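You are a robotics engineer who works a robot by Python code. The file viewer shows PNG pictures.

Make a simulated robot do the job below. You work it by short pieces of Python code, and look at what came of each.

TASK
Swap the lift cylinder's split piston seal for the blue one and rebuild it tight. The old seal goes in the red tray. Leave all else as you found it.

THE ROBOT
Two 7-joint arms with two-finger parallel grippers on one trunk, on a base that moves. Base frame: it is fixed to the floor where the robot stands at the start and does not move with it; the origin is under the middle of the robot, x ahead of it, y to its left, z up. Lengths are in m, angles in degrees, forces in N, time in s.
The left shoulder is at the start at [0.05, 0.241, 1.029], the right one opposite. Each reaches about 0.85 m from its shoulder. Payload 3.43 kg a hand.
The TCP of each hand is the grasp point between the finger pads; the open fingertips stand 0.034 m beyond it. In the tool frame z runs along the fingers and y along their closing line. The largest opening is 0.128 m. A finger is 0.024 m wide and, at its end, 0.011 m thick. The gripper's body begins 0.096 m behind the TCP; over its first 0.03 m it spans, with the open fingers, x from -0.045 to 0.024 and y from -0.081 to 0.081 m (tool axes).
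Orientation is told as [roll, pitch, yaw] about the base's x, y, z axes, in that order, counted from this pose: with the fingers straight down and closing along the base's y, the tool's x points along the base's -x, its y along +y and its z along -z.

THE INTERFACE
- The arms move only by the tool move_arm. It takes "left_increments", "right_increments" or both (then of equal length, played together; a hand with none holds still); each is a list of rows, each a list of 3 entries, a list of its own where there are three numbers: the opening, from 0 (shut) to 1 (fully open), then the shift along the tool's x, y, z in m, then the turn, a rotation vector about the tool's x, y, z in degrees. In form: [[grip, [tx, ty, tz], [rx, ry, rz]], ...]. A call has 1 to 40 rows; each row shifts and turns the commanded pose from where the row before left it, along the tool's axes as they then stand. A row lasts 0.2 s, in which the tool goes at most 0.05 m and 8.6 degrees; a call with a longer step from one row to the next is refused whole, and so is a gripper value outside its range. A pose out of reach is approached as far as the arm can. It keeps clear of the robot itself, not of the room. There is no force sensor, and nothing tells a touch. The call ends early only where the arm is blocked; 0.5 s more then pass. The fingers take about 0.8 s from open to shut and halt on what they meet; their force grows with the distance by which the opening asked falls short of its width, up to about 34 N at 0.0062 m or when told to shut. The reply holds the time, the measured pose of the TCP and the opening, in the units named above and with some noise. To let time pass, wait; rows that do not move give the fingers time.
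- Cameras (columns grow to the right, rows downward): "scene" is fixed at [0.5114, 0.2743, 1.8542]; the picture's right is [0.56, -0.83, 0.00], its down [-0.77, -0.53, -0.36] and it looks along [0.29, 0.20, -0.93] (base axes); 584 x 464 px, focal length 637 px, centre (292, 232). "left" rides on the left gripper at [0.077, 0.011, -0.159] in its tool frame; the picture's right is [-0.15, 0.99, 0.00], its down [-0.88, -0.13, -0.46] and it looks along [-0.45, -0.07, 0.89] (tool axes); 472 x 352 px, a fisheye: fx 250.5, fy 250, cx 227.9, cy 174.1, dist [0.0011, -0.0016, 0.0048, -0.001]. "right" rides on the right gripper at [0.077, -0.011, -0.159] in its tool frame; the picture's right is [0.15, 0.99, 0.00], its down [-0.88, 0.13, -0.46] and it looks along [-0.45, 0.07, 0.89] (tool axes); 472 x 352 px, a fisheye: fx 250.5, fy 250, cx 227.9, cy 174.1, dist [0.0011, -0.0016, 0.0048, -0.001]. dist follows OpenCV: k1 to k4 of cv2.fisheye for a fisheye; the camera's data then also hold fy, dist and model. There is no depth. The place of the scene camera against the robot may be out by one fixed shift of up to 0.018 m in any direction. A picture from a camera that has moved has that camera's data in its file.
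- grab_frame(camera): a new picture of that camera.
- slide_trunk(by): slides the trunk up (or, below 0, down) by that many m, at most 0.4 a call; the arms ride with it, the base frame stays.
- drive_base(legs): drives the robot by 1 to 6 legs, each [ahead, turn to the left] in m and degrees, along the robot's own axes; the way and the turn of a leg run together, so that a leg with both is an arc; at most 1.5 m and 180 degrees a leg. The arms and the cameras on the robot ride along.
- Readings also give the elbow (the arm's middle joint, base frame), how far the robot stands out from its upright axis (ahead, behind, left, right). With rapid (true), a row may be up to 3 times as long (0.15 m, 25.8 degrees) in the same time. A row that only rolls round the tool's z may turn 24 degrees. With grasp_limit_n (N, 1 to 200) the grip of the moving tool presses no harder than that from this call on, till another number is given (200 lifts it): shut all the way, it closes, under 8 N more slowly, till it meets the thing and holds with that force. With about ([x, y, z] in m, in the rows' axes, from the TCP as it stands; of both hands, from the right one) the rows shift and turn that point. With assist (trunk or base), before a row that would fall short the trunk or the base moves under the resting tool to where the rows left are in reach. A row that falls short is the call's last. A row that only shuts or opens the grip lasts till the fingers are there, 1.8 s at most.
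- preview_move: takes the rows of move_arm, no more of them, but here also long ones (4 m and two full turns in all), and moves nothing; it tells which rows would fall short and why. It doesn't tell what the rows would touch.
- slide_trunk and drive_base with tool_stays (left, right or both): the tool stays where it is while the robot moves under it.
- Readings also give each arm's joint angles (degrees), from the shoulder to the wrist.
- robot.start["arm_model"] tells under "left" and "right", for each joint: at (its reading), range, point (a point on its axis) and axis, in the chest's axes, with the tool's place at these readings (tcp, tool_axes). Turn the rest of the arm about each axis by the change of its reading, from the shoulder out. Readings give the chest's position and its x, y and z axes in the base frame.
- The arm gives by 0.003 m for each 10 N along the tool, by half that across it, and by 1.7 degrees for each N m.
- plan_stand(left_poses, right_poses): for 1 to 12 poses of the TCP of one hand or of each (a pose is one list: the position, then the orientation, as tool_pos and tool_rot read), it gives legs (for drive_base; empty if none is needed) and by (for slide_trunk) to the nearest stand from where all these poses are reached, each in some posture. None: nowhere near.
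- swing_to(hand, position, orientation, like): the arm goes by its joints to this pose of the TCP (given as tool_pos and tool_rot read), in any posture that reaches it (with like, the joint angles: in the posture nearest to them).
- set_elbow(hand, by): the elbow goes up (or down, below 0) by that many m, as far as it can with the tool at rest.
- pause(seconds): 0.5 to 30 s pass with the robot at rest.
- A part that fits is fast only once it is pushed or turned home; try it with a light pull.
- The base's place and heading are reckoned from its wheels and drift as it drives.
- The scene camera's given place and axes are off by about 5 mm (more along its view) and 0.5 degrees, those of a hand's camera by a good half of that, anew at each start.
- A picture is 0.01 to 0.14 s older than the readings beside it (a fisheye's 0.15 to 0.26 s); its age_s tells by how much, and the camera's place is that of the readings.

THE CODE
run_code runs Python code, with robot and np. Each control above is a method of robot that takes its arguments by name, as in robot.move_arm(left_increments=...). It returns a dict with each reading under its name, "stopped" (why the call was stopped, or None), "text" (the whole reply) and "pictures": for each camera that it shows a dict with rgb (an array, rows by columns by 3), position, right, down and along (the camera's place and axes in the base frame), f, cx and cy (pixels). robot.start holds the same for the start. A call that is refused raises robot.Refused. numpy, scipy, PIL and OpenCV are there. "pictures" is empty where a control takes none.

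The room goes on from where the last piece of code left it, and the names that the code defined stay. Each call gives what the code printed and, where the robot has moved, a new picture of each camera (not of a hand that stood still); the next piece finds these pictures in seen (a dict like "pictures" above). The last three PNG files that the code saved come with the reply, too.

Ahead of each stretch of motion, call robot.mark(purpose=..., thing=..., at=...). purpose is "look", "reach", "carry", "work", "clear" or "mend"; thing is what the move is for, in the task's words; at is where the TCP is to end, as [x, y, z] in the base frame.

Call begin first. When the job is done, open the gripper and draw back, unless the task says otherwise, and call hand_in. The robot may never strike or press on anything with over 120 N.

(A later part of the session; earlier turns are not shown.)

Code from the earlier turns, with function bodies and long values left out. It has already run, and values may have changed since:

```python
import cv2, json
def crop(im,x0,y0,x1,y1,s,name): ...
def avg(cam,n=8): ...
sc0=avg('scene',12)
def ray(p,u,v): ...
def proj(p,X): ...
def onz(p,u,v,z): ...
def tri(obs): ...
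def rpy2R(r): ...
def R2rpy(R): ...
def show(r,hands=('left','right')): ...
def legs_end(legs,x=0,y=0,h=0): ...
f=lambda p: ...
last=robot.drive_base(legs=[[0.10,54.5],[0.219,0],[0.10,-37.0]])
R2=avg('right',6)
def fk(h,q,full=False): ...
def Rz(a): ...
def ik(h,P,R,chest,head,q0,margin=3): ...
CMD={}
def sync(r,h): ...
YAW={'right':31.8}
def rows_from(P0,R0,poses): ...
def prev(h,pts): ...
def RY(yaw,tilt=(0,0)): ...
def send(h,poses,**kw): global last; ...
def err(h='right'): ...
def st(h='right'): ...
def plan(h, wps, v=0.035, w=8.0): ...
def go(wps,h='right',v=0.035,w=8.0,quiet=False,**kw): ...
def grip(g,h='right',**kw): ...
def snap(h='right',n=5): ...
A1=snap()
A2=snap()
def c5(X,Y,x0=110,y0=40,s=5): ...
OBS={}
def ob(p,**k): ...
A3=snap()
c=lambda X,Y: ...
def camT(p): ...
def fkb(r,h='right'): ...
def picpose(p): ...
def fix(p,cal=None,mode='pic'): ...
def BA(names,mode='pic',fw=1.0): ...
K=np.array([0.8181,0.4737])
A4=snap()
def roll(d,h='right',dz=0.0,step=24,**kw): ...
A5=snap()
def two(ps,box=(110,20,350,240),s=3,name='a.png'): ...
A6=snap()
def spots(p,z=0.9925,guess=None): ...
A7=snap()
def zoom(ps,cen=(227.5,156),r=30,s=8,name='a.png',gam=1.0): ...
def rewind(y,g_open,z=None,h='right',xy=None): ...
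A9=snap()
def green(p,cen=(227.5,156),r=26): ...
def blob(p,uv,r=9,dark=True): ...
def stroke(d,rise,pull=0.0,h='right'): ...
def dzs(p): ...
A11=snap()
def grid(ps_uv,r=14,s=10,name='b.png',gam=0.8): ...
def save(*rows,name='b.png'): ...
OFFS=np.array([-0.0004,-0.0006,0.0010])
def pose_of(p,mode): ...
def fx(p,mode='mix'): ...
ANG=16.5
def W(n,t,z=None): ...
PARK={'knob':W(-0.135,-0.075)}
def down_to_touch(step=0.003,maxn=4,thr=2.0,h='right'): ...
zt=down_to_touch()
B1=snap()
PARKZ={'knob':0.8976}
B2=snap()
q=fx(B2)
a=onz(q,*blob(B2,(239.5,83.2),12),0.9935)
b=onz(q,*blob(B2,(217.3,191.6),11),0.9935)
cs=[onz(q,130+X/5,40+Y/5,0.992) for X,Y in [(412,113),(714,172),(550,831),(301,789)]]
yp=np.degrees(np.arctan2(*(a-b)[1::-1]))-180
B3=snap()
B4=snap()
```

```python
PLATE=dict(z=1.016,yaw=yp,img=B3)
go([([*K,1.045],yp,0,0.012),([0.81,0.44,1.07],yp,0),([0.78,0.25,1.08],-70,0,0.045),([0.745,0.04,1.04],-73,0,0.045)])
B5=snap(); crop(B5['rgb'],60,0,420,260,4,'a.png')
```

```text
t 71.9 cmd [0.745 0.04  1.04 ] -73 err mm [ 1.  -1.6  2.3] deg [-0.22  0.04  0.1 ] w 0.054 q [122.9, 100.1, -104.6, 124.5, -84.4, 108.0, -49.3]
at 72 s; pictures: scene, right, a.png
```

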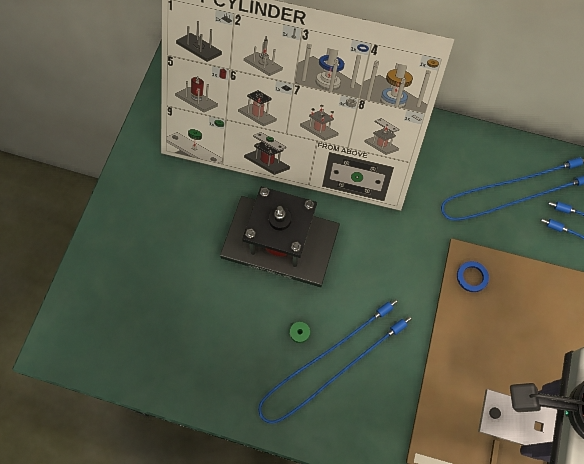

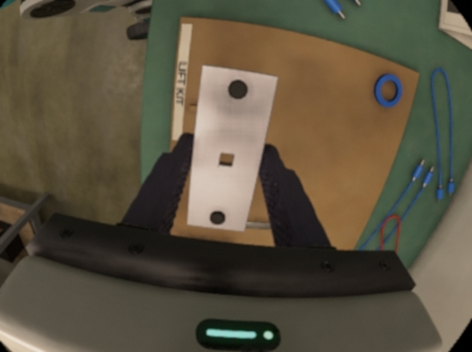

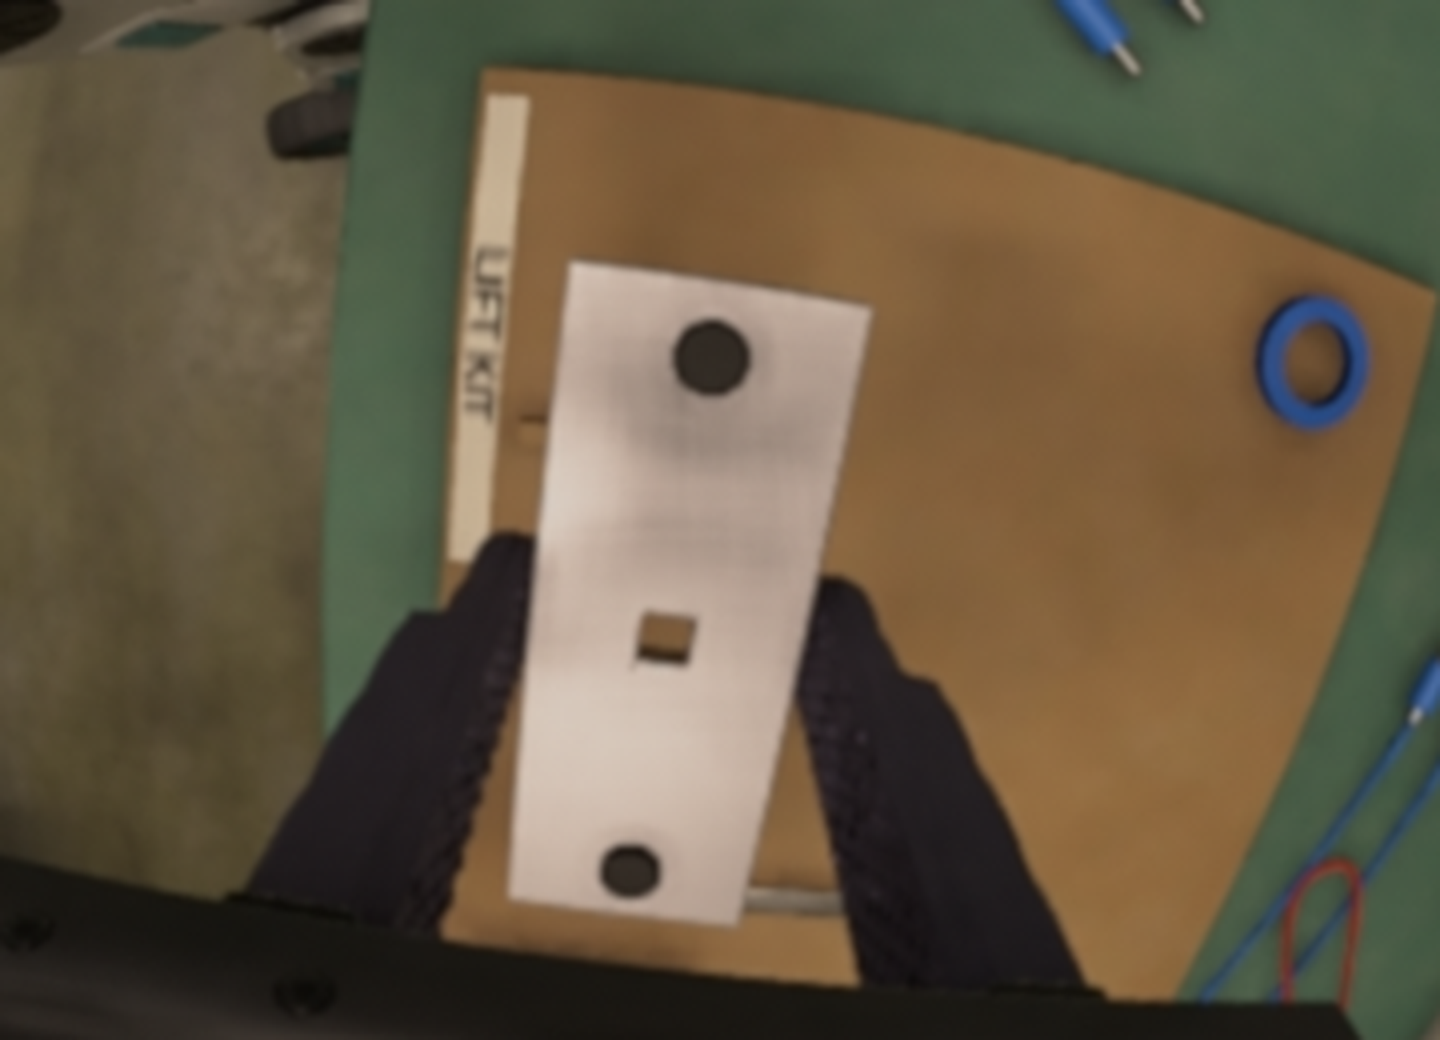

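```python
sc1=avg('scene',10)
crop(sc1['rgb'],225,170,335,280,9,'a.png')
q=fx(B5)
ZB=0.867
print('board near-left',onz(q,60+484/4,68/4,ZB),'far-left',onz(q,60+1438/4,294/4,ZB),'rib1 near end',onz(q,60+520/4,425/4,0.875),'seal',onz(q,60+1313/4,362/4,0.874),'spanner',onz(q,60+750/4,897/4,0.87),onz(q,60+840/4,901/4,0.87))
ob(B5,brd=(60+1438/4,294/4)); print(tri([(fx(p),u,v) for p,u,v in OBS['brd']]))
R2f=dict(R2)
for nm,uv in dict(r1a=(245/5,153/5),r1b=(231/5,222/5),r2a=(143/5,132/5),r2b=(131/5,203/5),bnl=(435/5,138/5),bfl=(320/5,773/5),s0=(15/5,185/5),s1=(0,445/5)).items(): print(nm,onz(R2,*uv,0.87))
crop(sc0['rgb'],400,400,584,464,6,'b.png')
```

```text
board near-left [0.6373 0.1315 0.867 ] far-left [0.9786 0.243  0.867 ] rib1 near end [0.6966 0.0288 0.875 ] seal [0.9352 0.1827 0.874 ] spanner [ 0.8535 -0.1122  0.87  ] [ 0.8891 -0.0986  0.87  ]
(array([0.9814, 0.2455, 0.864 ]), [array([ 0.3, -0.7]), array([ 0.4, -0.6]), array([ 0.5, -2.2]), array([ 0.5, -0.5])])
r1a [0.6958 0.0261 0.87  ]
r1b [0.731 0.039 0.87 ]
r2a [ 0.7205 -0.0522  0.87  ]
r2b [ 0.7578 -0.0374  0.87  ]
bnl [0.6325 0.1314 0.87  ]
bfl [0.9714 0.2425 0.87  ]
s0 [ 0.7947 -0.14    0.87  ]
s1 [ 0.9406 -0.0745  0.87  ]
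at 72 s; pictures: a.png, b.png
```

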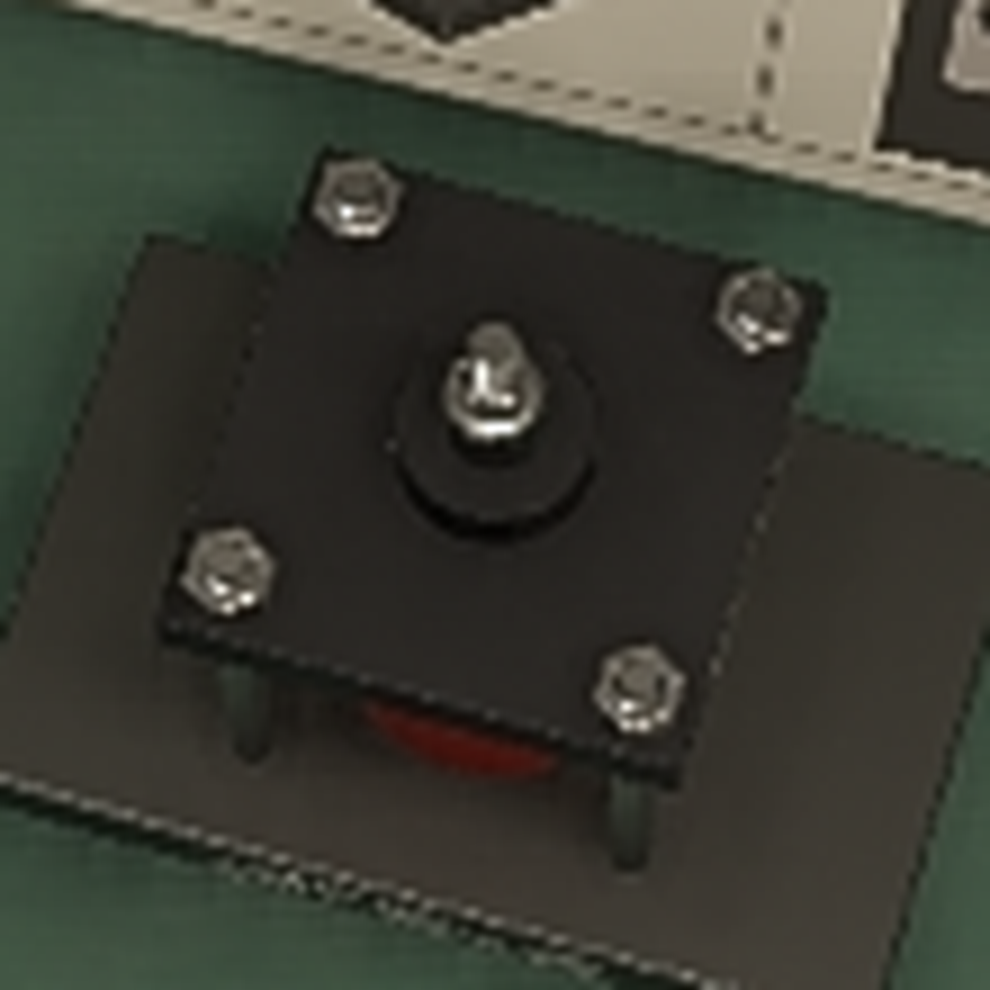

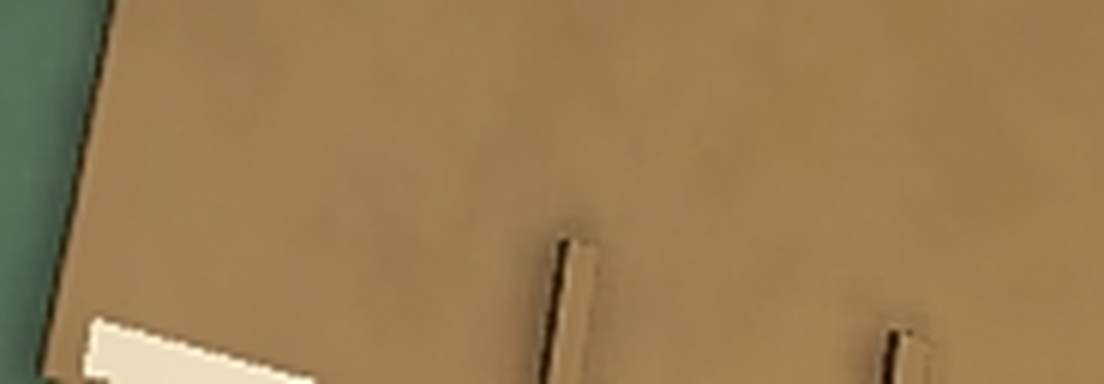

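```python
PARK['plate']=np.array([0.728,-0.0065])
robot.mark(purpose='carry',thing='lift plate',at=[*PARK['plate'],0.906])
go([([*PARK['plate'],0.95],-72.5,0),([*PARK['plate'],0.920],-72.5,0,0.016)])
B6=snap(); crop(B6['rgb'],100,20,380,260,4,'a.png')
q=fx(B6)
for X in [(0.697,0.027),(0.735,0.039),(0.722,-0.052),(0.760,-0.04)]: print((proj(q,[*X,0.876])[0]-[100,20])*4)
```

```text
t 73.2 cmd [ 0.728  -0.0065  0.92  ] -72.5 err mm [1.7 0.2 0.5] deg [-0.06  0.19 -0.1 ] w 0.054 q [117.5, 114.4, -120.7, 126.3, -102.0, 92.3, -61.1]
[437.539  303.8208]
[636.1298 332.7625]
[396.0457 665.7512]
[567.9583 687.4921]
at 73 s; pictures: scene, right, a.png
```

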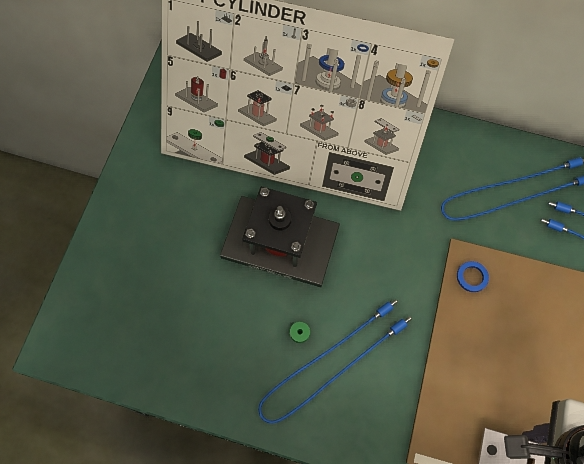

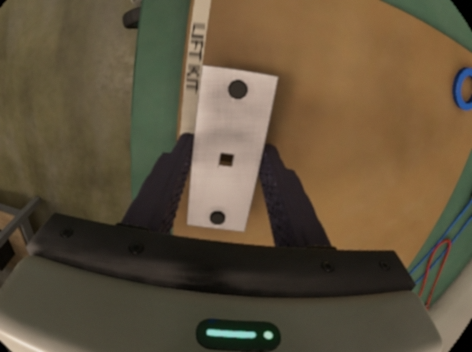

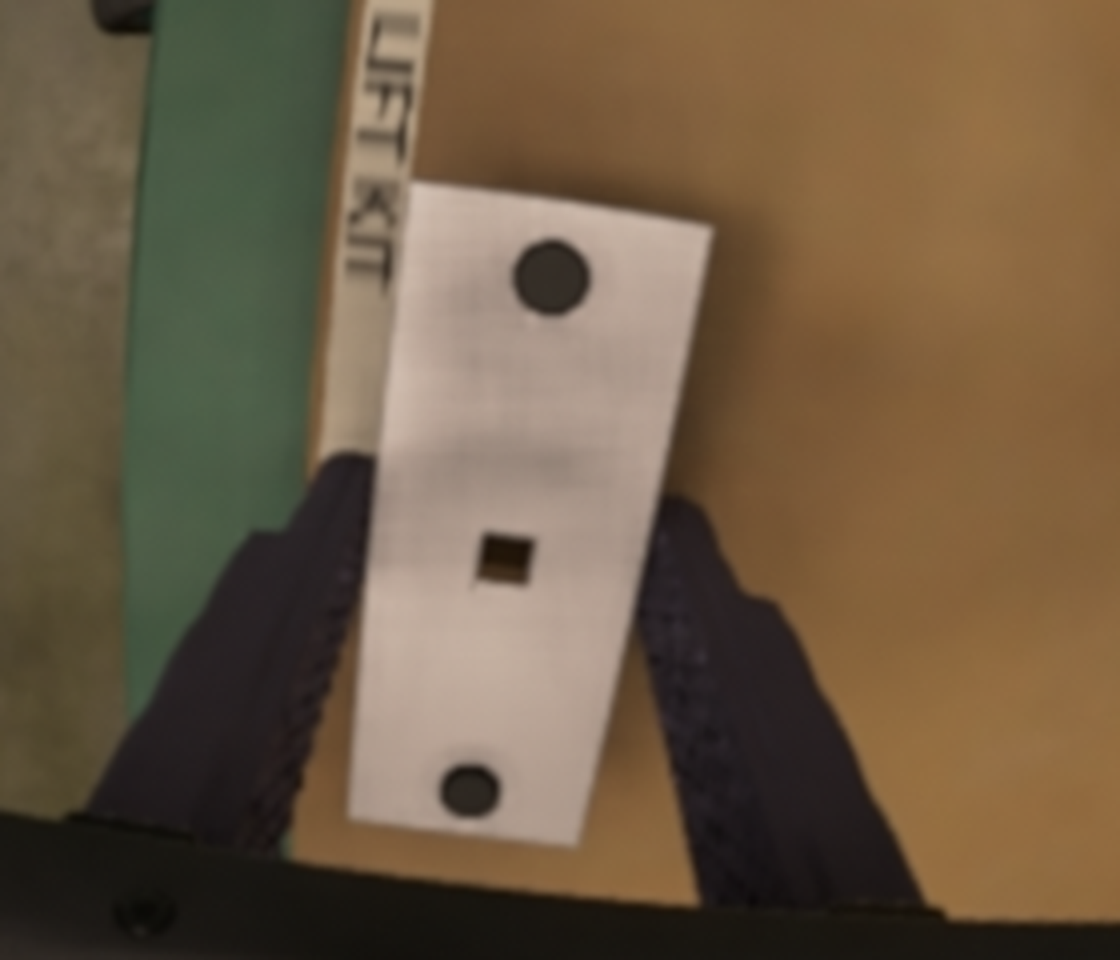

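```python
go([([*PARK['plate'],0.909],-72.5,0,0.006)])
zt=down_to_touch(0.003,3); print(zt)
```

```text
t 73.9 cmd [ 0.728  -0.0065  0.909 ] -72.5 err mm [1.5 0.1 2.1] deg [-0.06  0.19 -0.1 ] w 0.054 q [116.6, 114.3, -122.1, 126.1, -103.0, 90.3, -60.9]
0.906 [1.2 1.7]
0.903 [4. 5.]
0.9065953029841075
at 75 s; pictures: scene, right
```

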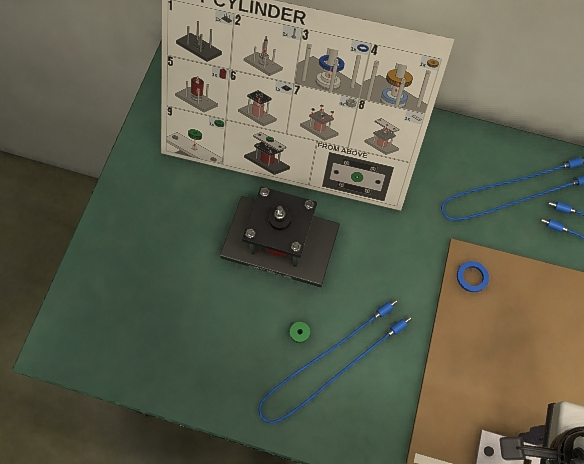

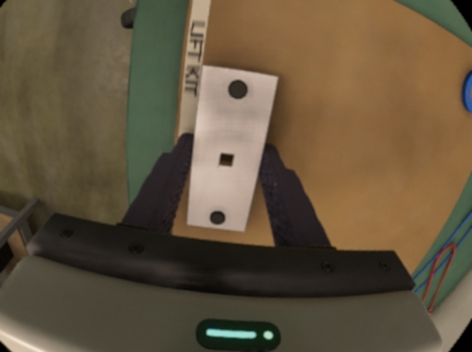

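```python
PARKZ['plate']=0.906
robot.mark(purpose='clear',thing='lift plate',at=[*PARK['plate'],0.94])
go([([*PARK['plate'],0.9055],-72.5,0)],quiet=True)
grip(0.56)
robot.mark(purpose='reach',thing='spanner',at=[0.86,-0.11,0.902])
go([([*PARK['plate'],0.94],-72.5,0.56),([0.79,-0.05,0.99],-115,0.7),([0.855,-0.108,0.99],-158,0.8)],w=11)
C1=snap(); crop(C1['rgb'],100,0,400,260,4,'a.png')
```

```text
t 76.2 cmd [ 0.728  -0.0065  0.9055] -72.5 err mm [-1.8 -0.2  1.1] deg [-0.16  0.16 -0.1 ] w 0.0719 q [116.8, 114.8, -122.7, 126.5, -103.6, 90.2, -60.9]
t 78.5 cmd [ 0.855 -0.108  0.99 ] -158 err mm [1.  0.  0.7] deg [ 0.02  0.22 -0.  ] w 0.1029 q [120.3, 101.3, -110.7, 89.4, -95.8, 99.2, -1.5]
at 78 s; pictures: scene, right, a.png
```

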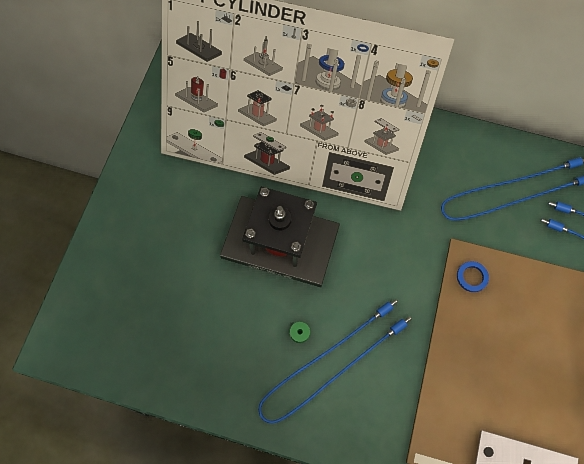

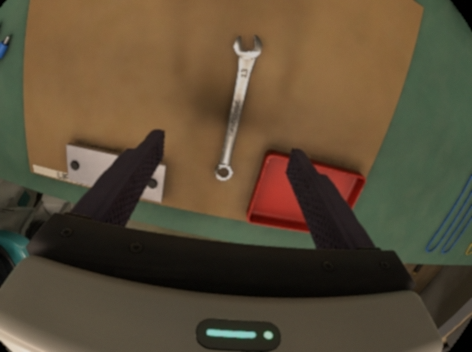

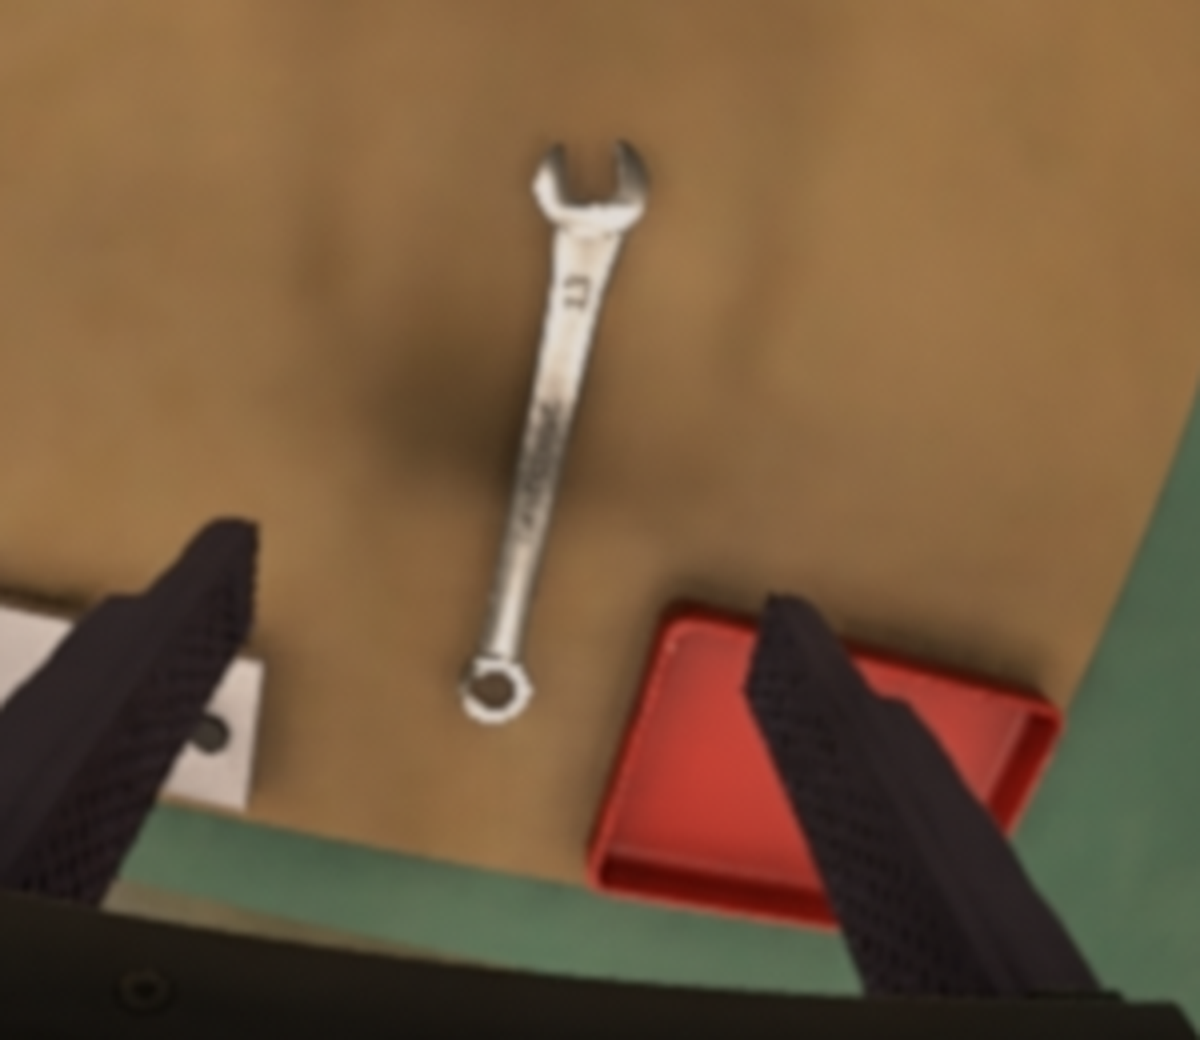

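```python
q=fx(C1); c=lambda X,Y:(100+X/4,Y/4)
ring=onz(q,*c(495,690),0.871); j1=onz(q,*c(562,143),0.870); j2=onz(q,*c(620,140),0.870); thr=onz(q,*c(594,207),0.871)
h1=onz(q,*c(572,320),0.87); h2=onz(q,*c(511,620),0.87)
print(ring,j1,j2,thr,np.linalg.norm(j1-j2)); ang=np.degrees(np.arctan2(*(h1-h2)[1::-1])); print('handle angle',ang,h1,h2)
tr=[onz(q,*c(*uv),0.886) for uv in [(668,603),(1063,705),(588,888)]]; print('tray',tr,(tr[1]+tr[2])/2)
def ortho(p,cen,z,half=0.03,res=0.0001,ang=0,gam=0.8,mode='mix',hy=None):
    # top view of plane z; picture up = direction ang
    q=fx(p,mode); hy=half if hy is None else hy
    n=int(2*half/res); m=int(2*hy/res); a=np.radians(ang); up=np.array([np.cos(a),np.sin(a)]); rt=np.array([np.sin(a),-np.cos(a)])
    jj,ii=np.meshgrid(np.arange(n),np.arange(m)); XY=np.array(cen[:2])+((jj-n/2+.5)*res)[...,None]*rt+(-(ii-m/2+.5)*res)[...,None]*up
    uv=proj(q,np.c_[XY.reshape(-1,2),np.full(n*m,z)]).reshape(m,n,2).astype(np.float32)-0.5
    im=cv2.remap(p['rgb'].astype(np.float32)/255,uv[...,0],uv[...,1],cv2.INTER_CUBIC)
    im=(np.clip(im,0,1)**gam*255).astype(np.uint8).copy()
    return im
def ticks(im,res=0.0001,step=0.005):
    m,n=im.shape[:2]; k=step/res
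    for i in range(-40,41):
        x=int(n/2+i*k); y=int(m/2+i*k); L=14 if i%2==0 else 7; col=(255,0,0) if i==0 else (255,255,0)
        cv2.line(im,(x,0),(x,L),col,1); cv2.line(im,(0,y),(L,y),col,1); cv2.line(im,(x,m-L),(x,m),col,1); cv2.line(im,(n-L,y),(n,y),col,1)
    cv2.drawMarker(im,(n//2,m//2),(255,0,0),cv2.MARKER_CROSS,16,1); return im
mid=(ring+thr)/2
save(ticks(ortho(C1,mid,0.870,half=0.03,hy=0.10,res=0.0002,ang=ang),0.0002),name='a.png')
```

```text
[ 0.7998 -0.1345  0.871 ] [ 0.9469 -0.0697  0.87  ] [ 0.9557 -0.0822  0.87  ] [ 0.9361 -0.0858  0.871 ] 0.015253297739410563
handle angle 19.767246396626295 [ 0.9065 -0.0969  0.87  ] [ 0.8219 -0.1273  0.87  ]
tray [array([ 0.8544, -0.1591,  0.886 ]), array([ 0.8945, -0.2919,  0.886 ]), array([ 0.759 , -0.1931,  0.886 ])] [ 0.8268 -0.2425  0.886 ]
at 78 s; pictures: a.png
```

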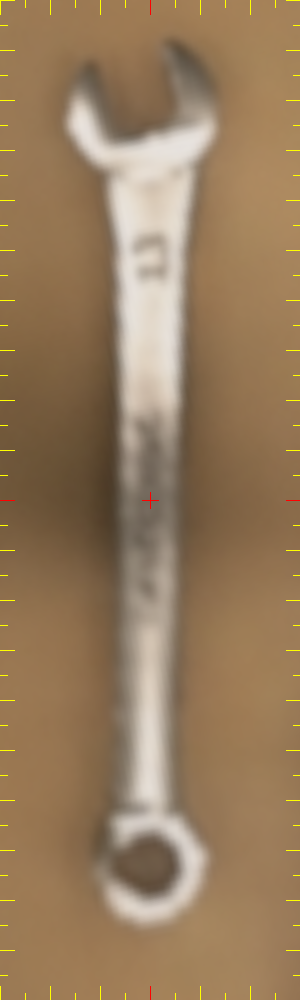

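```python
dirv=np.array([np.cos(np.radians(ang)),np.sin(np.radians(ang))])
SP=mid[:2]-0.02*dirv; SPY=ang-180; print(SP,SPY)
robot.mark(purpose='reach',thing='spanner',at=[*SP,0.9005])
go([([*SP,0.925],SPY,0.26,0.03),([*SP,0.904],SPY,0.26,0.01)])
C2=snap()
save(ticks(ortho(C2,SP+0.04*dirv,0.870,half=0.04,hy=0.10,res=0.0002,ang=ang,mode='cmd'),0.0002),name='a.png')
print(dzs(C2))
```

```text
[ 0.8491 -0.1169] -160.2327536033737
t 80.1 cmd [ 0.8491 -0.1169  0.904 ] -160.2 err mm [-0.5  0.7 -0.7] deg [-0.1   0.28  0.03] w 0.0329 q [117.8, 103.2, -123.5, 88.8, -96.0, 83.8, -0.4]
(np.float64(-0.7000000000000339), np.float64(0.8093741870066617))
at 80 s; pictures: scene, right, a.png
```

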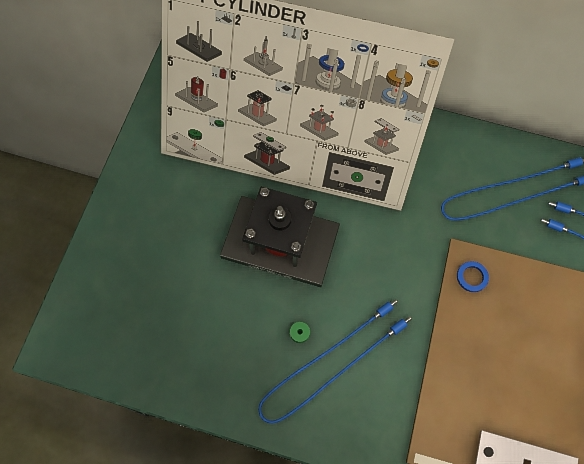

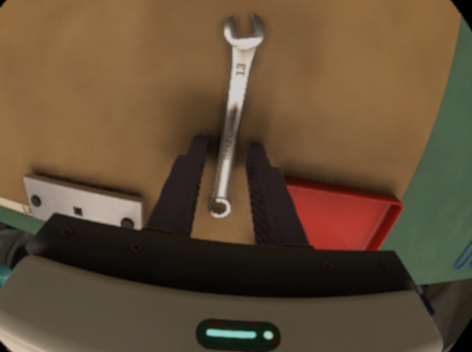

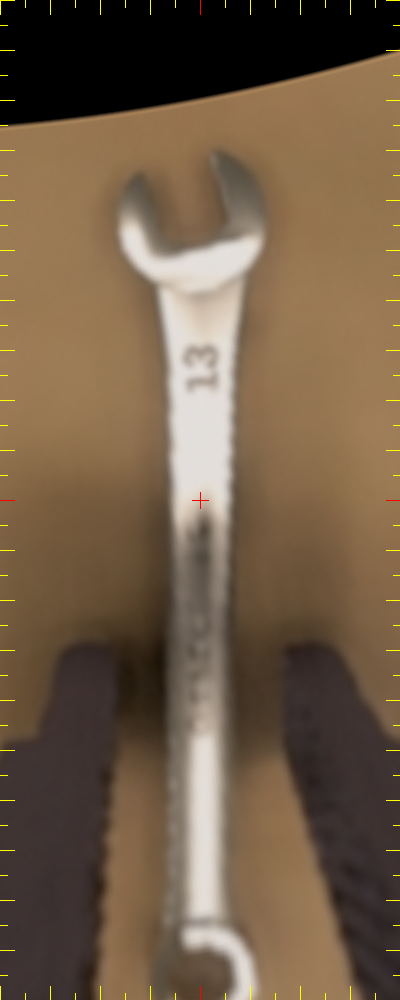

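```python
SP=SP+0.006*dirv
go([([*SP,0.9015],SPY,0.26,0.01)],quiet=True); p=snap(n=1); print(dzs(p))
zt=down_to_touch(0.002,3,thr=1.6); print(zt)
```

```text
(np.float64(0.9000000000000119), np.float64(1.168744154580792))
0.8995 [2.6 4. ]
0.9018904941269794
at 81 s; pictures: scene, right
```

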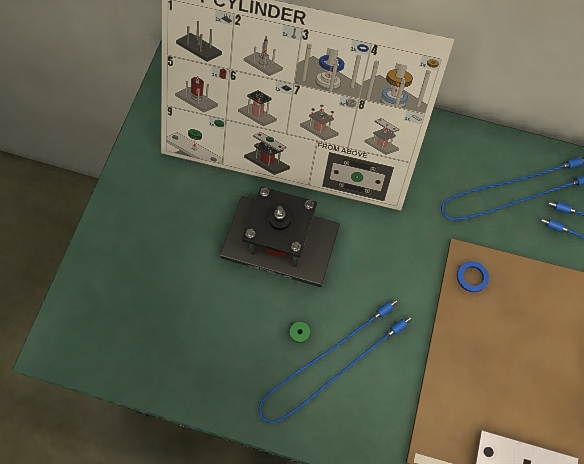

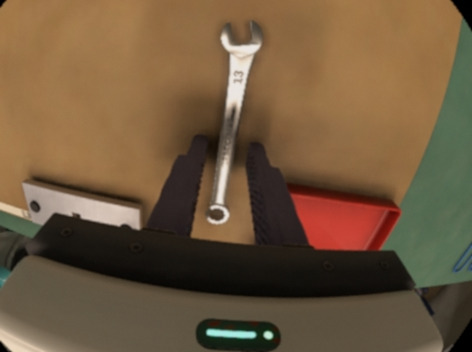

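```python
ZBRD=0.868
go([([*SP,0.9021],SPY,0.26)],quiet=True)
grip(0)
C3=snap()
robot.mark(purpose='carry',thing='spanner',at=[0.78,0.34,1.03])
go([([*SP,0.915],SPY,0,0.012),([*(SP+[-0.01,0.02]),0.96],SPY,0)])
C4=snap()
def toolview(p,cen,z,half=0.02,hy=None,res=0.0001,gam=0.8):
    # view of the plane z (tool frame); picture up = tool +x, right = tool +y
    q=dict(p); q['cmd']=[np.zeros(3),RY(180)]
    return ortho(q,(cen[0],-cen[1]),-z,half=half,res=res,ang=0,gam=gam,mode='cmd',hy=hy)
save(np.hstack([ticks(toolview(p,(0.03,0),0.029,half=0.03,hy=0.10,res=0.0002),0.0002) for p in (C3,C4)]),name='a.png')
```

```text
t 82.5 cmd [ 0.8548 -0.1149  0.9021] -160.2 err mm [-1.5 -1.  -0.2] deg [-0.07  0.19  0.13] w 0.0123 q [117.3, 102.0, -124.0, 87.6, -95.2, 82.8, -0.5]
t 83.7 cmd [ 0.8448 -0.0949  0.96  ] -160.2 err mm [-1.2 -0.5  1.5] deg [-0.07  0.19  0.13] w 0.0123 q [117.8, 103.2, -113.8, 93.8, -95.9, 94.0, 3.7]
at 84 s; pictures: scene, right, a.png
```

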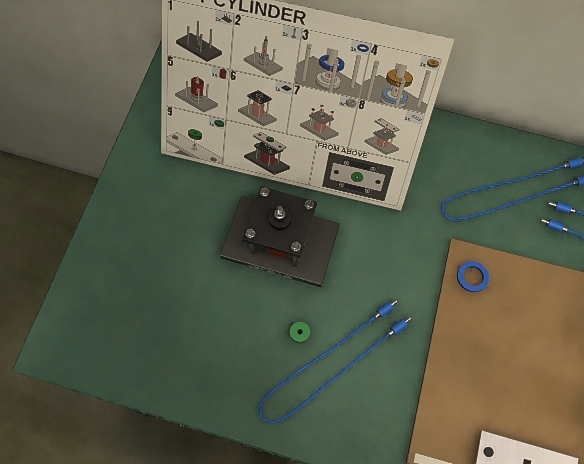

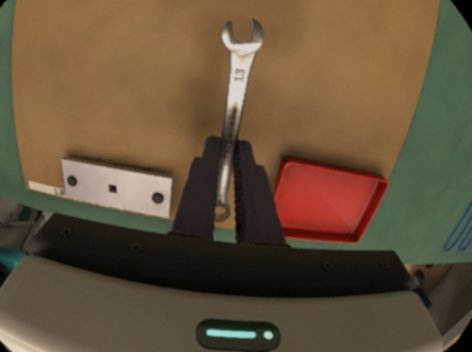

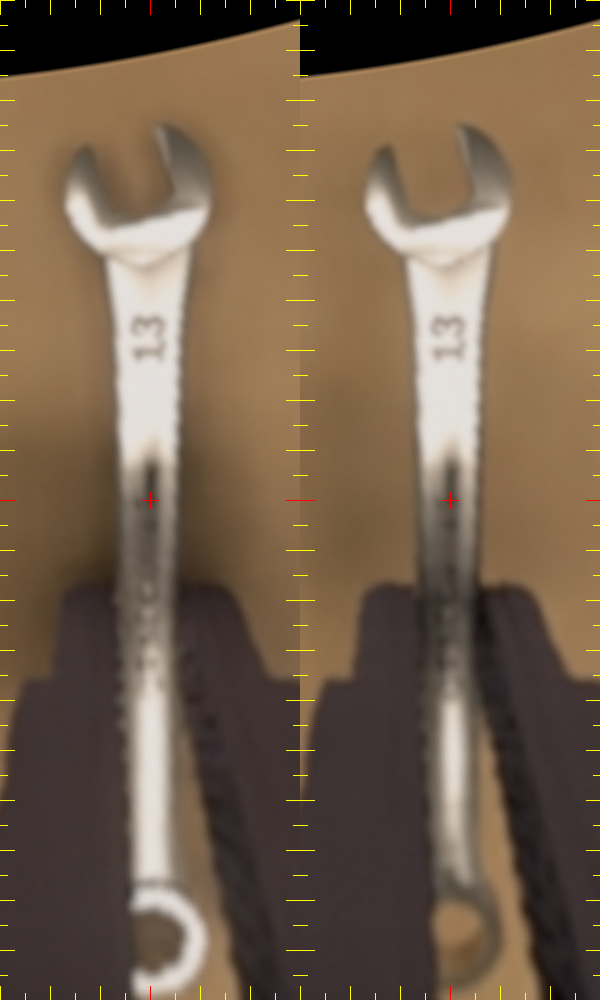

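```python
jv=ticks(toolview(C4,(0.093,0),0.029,half=0.02,res=0.00005),0.00005); save(jv,name='a.png')
NUT0={'FR':W(-0.035,-0.035),'FL':W(-0.035,0.035),'BL':W(0.035,0.035),'BR':W(0.035,-0.035)}
print(NUT0)
rows=[]
for n,ps in dict(FR=(A3,A4,A5,A9,B2),FL=(A1,A7,A9,A11,B4),BL=(A2,A6,B2,B3,B4),BR=(A2,A3,A4,A5,A6)).items():
    rows.append(np.hstack([ticks(ortho(p,NUT0[n],0.964,half=0.012,res=0.0001,ang=0)) for p in ps]))
save(*rows)
```

```text
{'FR': array([0.7945, 0.4302]), 'FL': array([0.7746, 0.4973]), 'BL': array([0.8417, 0.5172]), 'BR': array([0.8616, 0.4501])}
at 84 s; pictures: a.png, b.png
```

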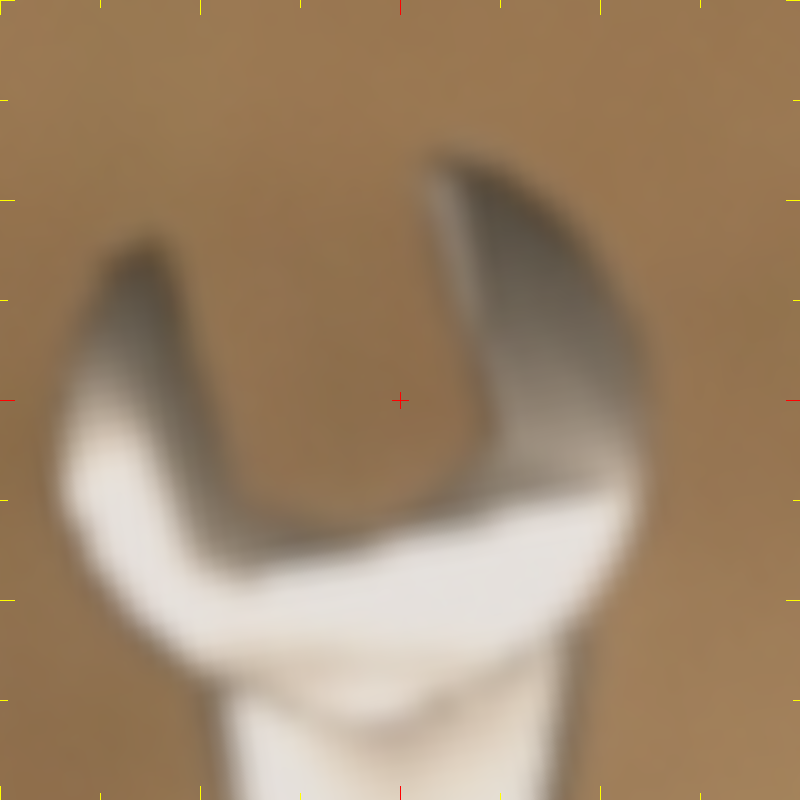

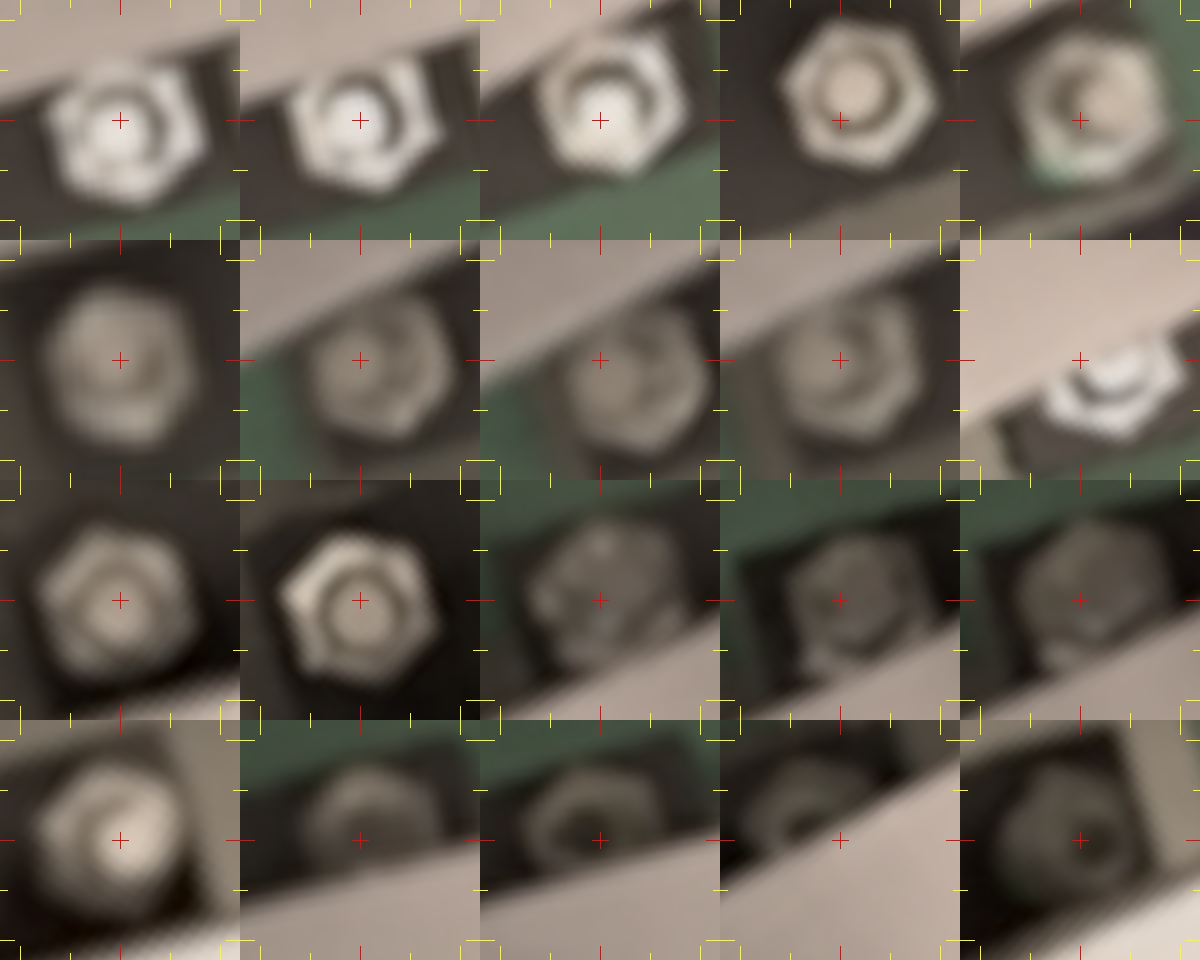

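```python
JAW=np.array([0.0946,-0.0034]); JANG=15.0
b0=np.array(last['robot x, y, heading']); before=last
r=robot.drive_base(legs=[[0,18.0]]); last=r; print(r['text'])
b1=np.array(r['robot x, y, heading'])
```

```text
time: 85.3
left_tool_pos: [0.2, 0.8511, 1.2295]
left_tool_rot: [0.0, 0.0, 49.2]
left_grip_width: 0.128
left_joint angles: [-13.3, 126.5, 28.0, 86.1, 125.3, -101.7, 13.2]
left_elbow: [-0.028, 0.6657, 1.3928]
right_tool_pos: [0.9265, 0.0937, 0.9609]
right_tool_rot: [0.0, 0.1, -142.6]
right_grip_width: 0.0122
right_joint angles: [117.6, 103.4, -113.6, 94.0, -96.0, 93.7, 3.5]
right_elbow: [0.6857, -0.089, 1.1784]
trunk travel left (down, up): [-0.382, 0.019]
robot x, y, heading: [0.2649, 0.2648, 48.9]
stands out: [0.444, 0.28, 0.553, 0.678]
chest position: [0.2687, 0.2645, 1.2124]
chest axes: [[0.6528, 0.7575, 0.0], [-0.7575, 0.6528, -0.0001], [-0.0001, 0.0001, 1.0]]
at 85 s; pictures: scene, right, left
```

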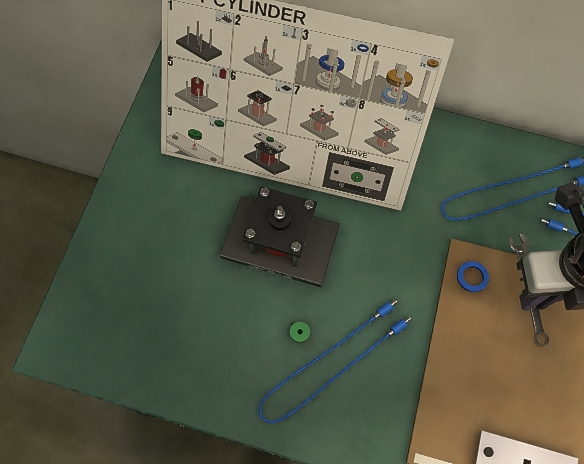

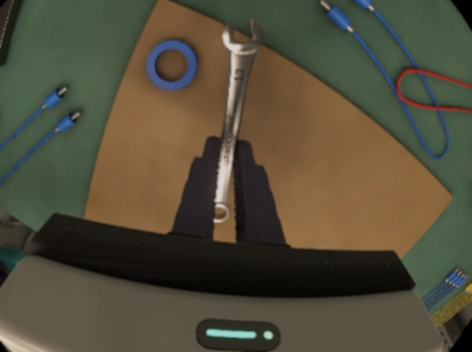

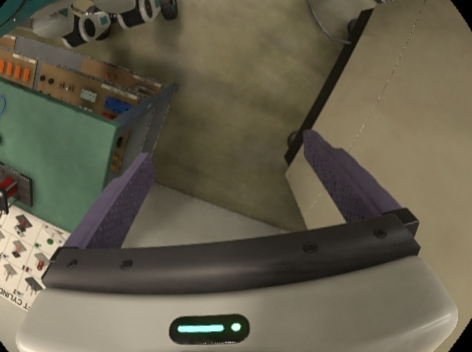

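```python
p=avg('right',1); pp=picpose(p); print(pp[0],R2rpy(pp[1]))
P=(pp[0]-OFFS+np.array(last['right_tool_pos'])-0.7*OFFS)/2; P[2]=0.9602
y=(R2rpy(pp[1])[2]+last['right_tool_rot'][2]-142.86)/3
CMD['right']=[P,RY(y),0.0]; YAW['right']=y; sync(last,'left'); print(P,y)
def sp_pose(nut,yaw,back=0.0,side=0.0):
    # TCP xy for the jaw centre on the nut; back = withdrawn along the jaw
    R=RY(yaw); off=(R@np.r_[JAW,0])[:2]; a=np.radians(yaw+180+JANG); d=np.array([np.cos(a),np.sin(a)])
    return np.array(nut[:2])-off-back*d+side*np.array([-d[1],d[0]])
robot.mark(purpose='carry',thing='spanner',at=[*sp_pose(NUT0['FR'],-118.5),0.993])
go([([0.87,0.17,1.02],-135,0),([*sp_pose(NUT0['FR'],-118.5,0.03),1.04],-118.5,0),([*sp_pose(NUT0['FR'],-118.5,0.004),1.025],-118.5,0,0.02)])
D1=snap(); crop(D1['rgb'],150,0,350,160,6,'a.png')
```

```text
[0.9255 0.0933 0.9603] [   0.0412    0.1522 -142.6334]
[0.9263 0.094  0.9602] -142.69781532875
t 88.2 cmd [0.7514 0.3416 1.025 ] -118.5 err mm [-0.9 -2.  -0.5] deg [ 0.04 -0.14 -0.1 ] w 0.0122 q [114.8, 71.4, -108.3, 121.6, -80.8, 90.4, 36.8]
at 88 s; pictures: scene, right, a.png
```

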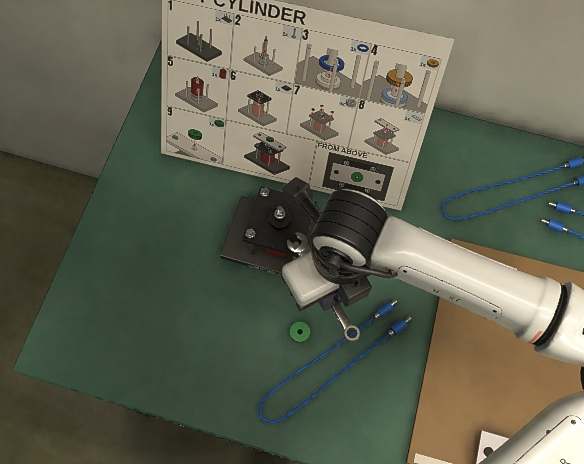

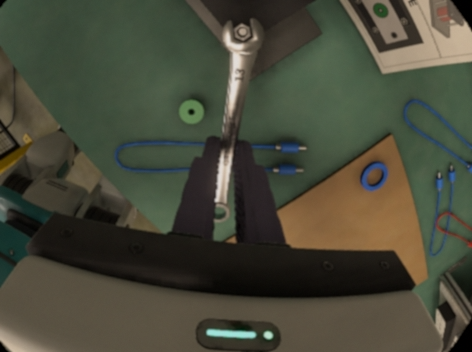

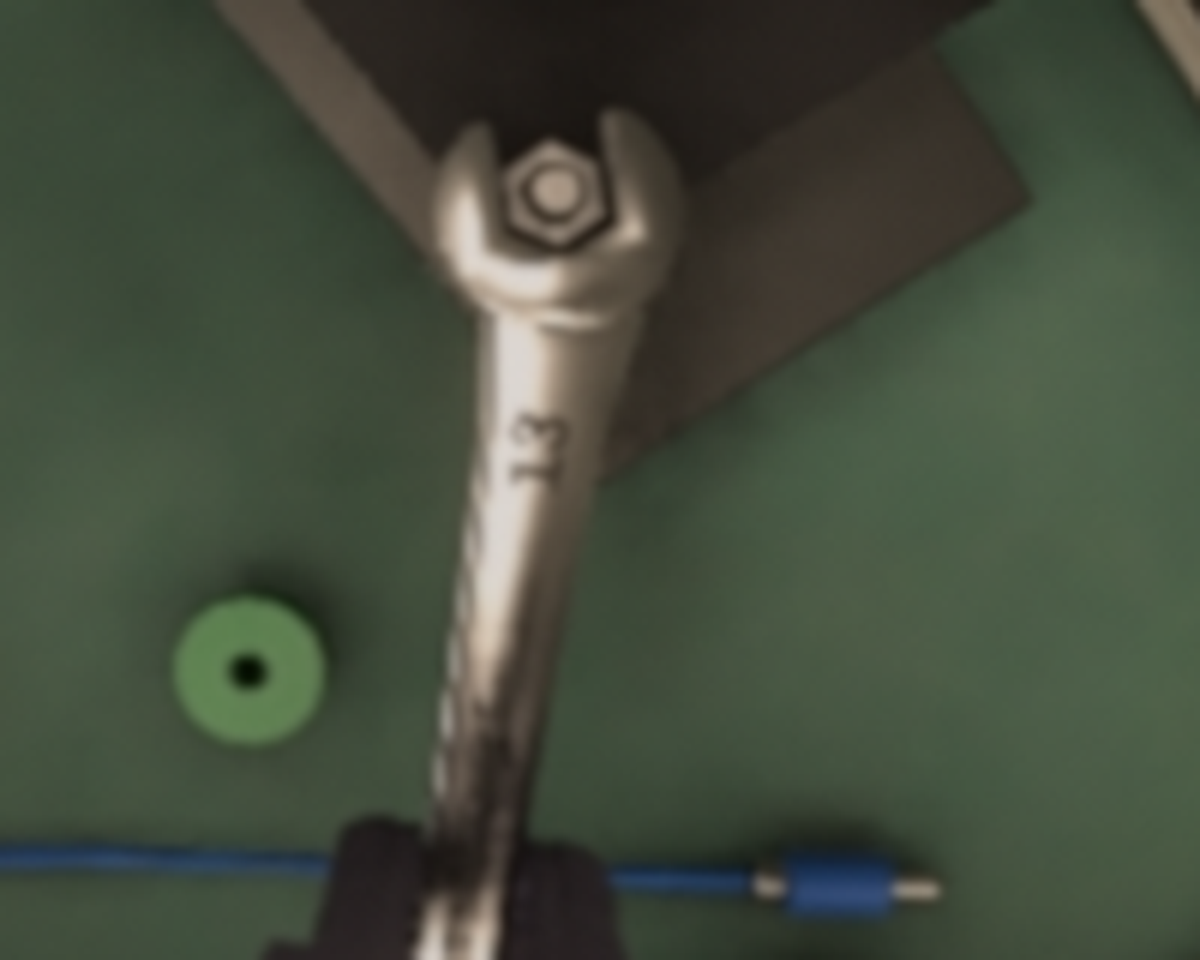

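```python
def sq(im,half,res,col=(255,0,0)):
    m,n=im.shape[:2]; k=int(round(half/res))
    for sx in (-1,1):
        for sy in (-1,1):
            x,y=n//2+sx*k,m//2+sy*k
            cv2.line(im,(x,y),(x-sx*12,y),col,1); cv2.line(im,(x,y),(x,y-sy*12),col,1)
    return im
vs=[A1,A4,A6,A9,B2,B4]
ims=[sq(ortho(p,K,0.956,half=0.055,res=0.00025,ang=ANG,gam=0.55),0.043,0.00025) for p in vs]
save(np.hstack(ims[:3]),np.hstack(ims[3:]))
```

```text
at 88 s; pictures: b.png
```

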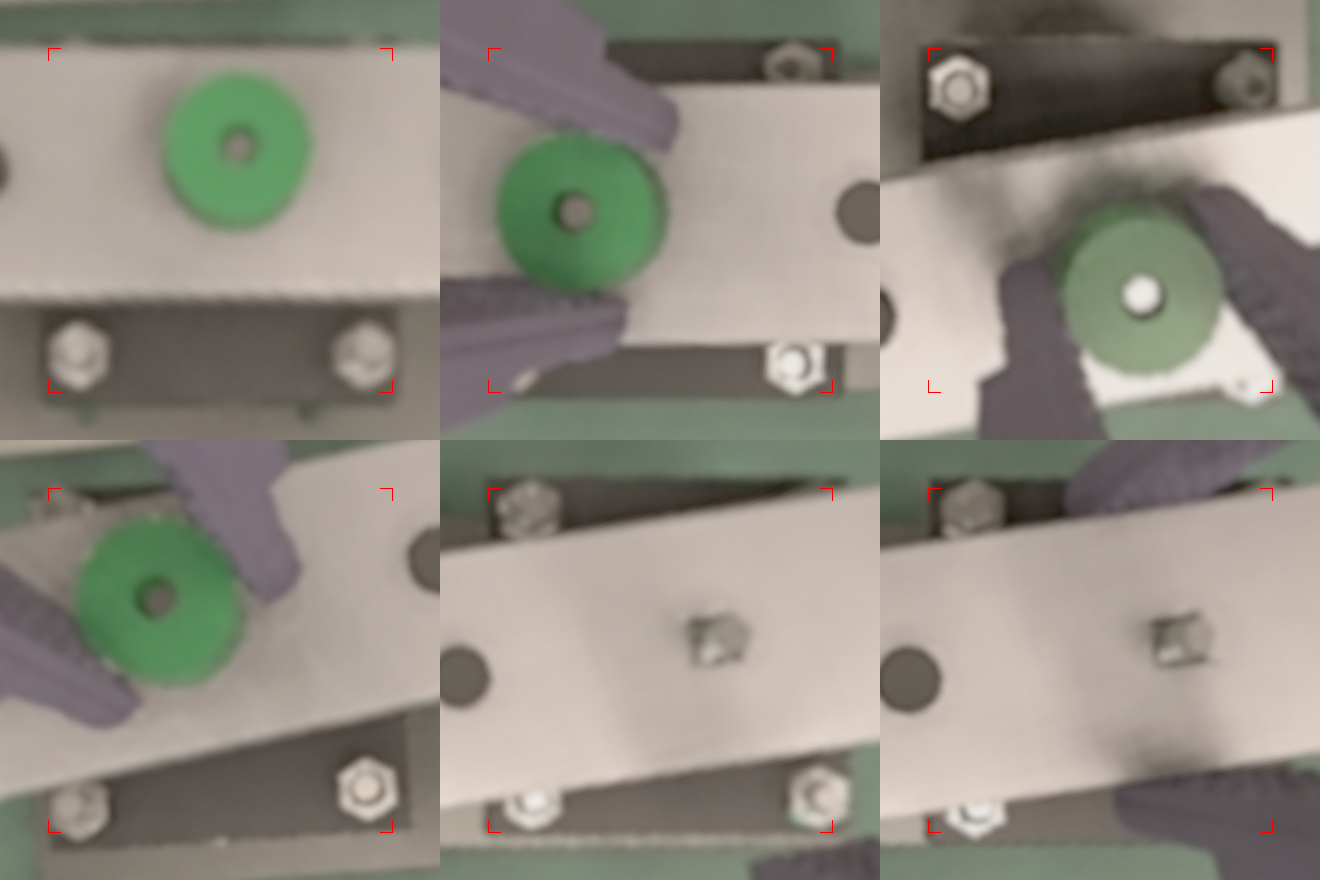

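```python
from scipy import ndimage as ndi
def hexfit(im,res,c0=(0,0),a0=None,af=0.013,rmax=None,mask=None):
    # im: ortho view; returns centre (up,left) in m and corner angle (deg, ccw from up) by edge strength along a hexagon
    g=im.astype(np.float32).mean(2); g=ndi.gaussian_filter(g,0.0002/res); m,n=g.shape
    gy,gx=np.gradient(g); s=np.linspace(-0.36,0.36,9)
    def score(x):
        u,l,a,w=x; tot=[]
        for k in range(6):
            b=np.radians(a+30+60*k); nu,nl=np.cos(b),np.sin(b)
            pu=u+nu*w/2-nl*s*w/np.sqrt(3); pl=l+nl*w/2+nu*s*w/np.sqrt(3)
            I=m/2-.5-pu/res; J=n/2-.5-pl/res
            d=ndi.map_coordinates(gy,[I,J],order=1)*nu+ndi.map_coordinates(gx,[I,J],order=1)*nl
            tot.append(np.sign(d.mean())*np.sqrt(abs(d.mean())))
        return -np.sum(tot)
    from scipy.optimize import minimize
    best=None
    for a in ([a0] if a0 is not None else [0,15,30,45]):
        for du in (-1,0,1):
            for dl in (-1,0,1):
                r=minimize(lambda x:score([x[0]/1000,x[1]/1000,x[2]*10,x[3]/1000])+2*(x[3]-af*1000)**2,[c0[0]*1000+du,c0[1]*1000+dl,a/10,af*1000],method='Nelder-Mead',options=dict(xatol=.01,fatol=1e-3,initial_simplex=np.array([c0[0]*1000+du,c0[1]*1000+dl,a/10,af*1000])+np.vstack([np.zeros(4),np.eye(4)*0.5])))
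                if best is None or r.fun<best.fun: best=r
    x=best.x; return x[0]/1000,x[1]/1000,(x[2]*10)%60,x[3]/1000
def drawhex(im,res,u,l,a,w,col=(0,255,0)):
    m,n=im.shape[:2]
    for k in range(6):
        b=np.radians(a+60*k); R=w/np.sqrt(3)
        cv2.circle(im,(int(n/2-(l+R*np.sin(b))/res),int(m/2-(u+R*np.cos(b))/res)),2,col,-1)
    return im
ZN=0.965
def nut_in_jaw(p,zn=None,c0=(0,0),a0=None,name='a.png'):
    zn=ZN if zn is None else zn
    im=toolview(p,JAW,p['cmd'][0][2]-zn,half=0.018,res=0.00006)
    u,l,a,w=hexfit(im,0.00006,c0,a0)
    save(ticks(drawhex(im,0.00006,u,l,a,w),0.00006),name=name)
    j=np.radians(JANG); along=u*np.cos(j)+l*np.sin(j); side=-u*np.sin(j)+l*np.cos(j)
    y=np.degrees(np.arctan2(-p['cmd'][1][1,0],-p['cmd'][1][0,0]))
    xy=p['cmd'][0][:2]+(p['cmd'][1]@np.array([JAW[0]+u,JAW[1]-l,0]))[:2]
    da=(a-JANG+30)%60-30
    print('nut ahead %.2f left %.2f mm, angle vs jaw %.1f, AF %.2f'%(along*1000,side*1000,da,w*1000),'xy(cmd)',xy,'corner',round((y+180+a)%60,1))
    return xy,da
nut_in_jaw(D1,c0=(0.001,0))
```

```text
nut ahead 1.96 left -2.23 mm, angle vs jaw 0.4, AF 13.01 xy(cmd) [0.7962 0.4277] corner 16.9
at 88 s; pictures: a.png
```

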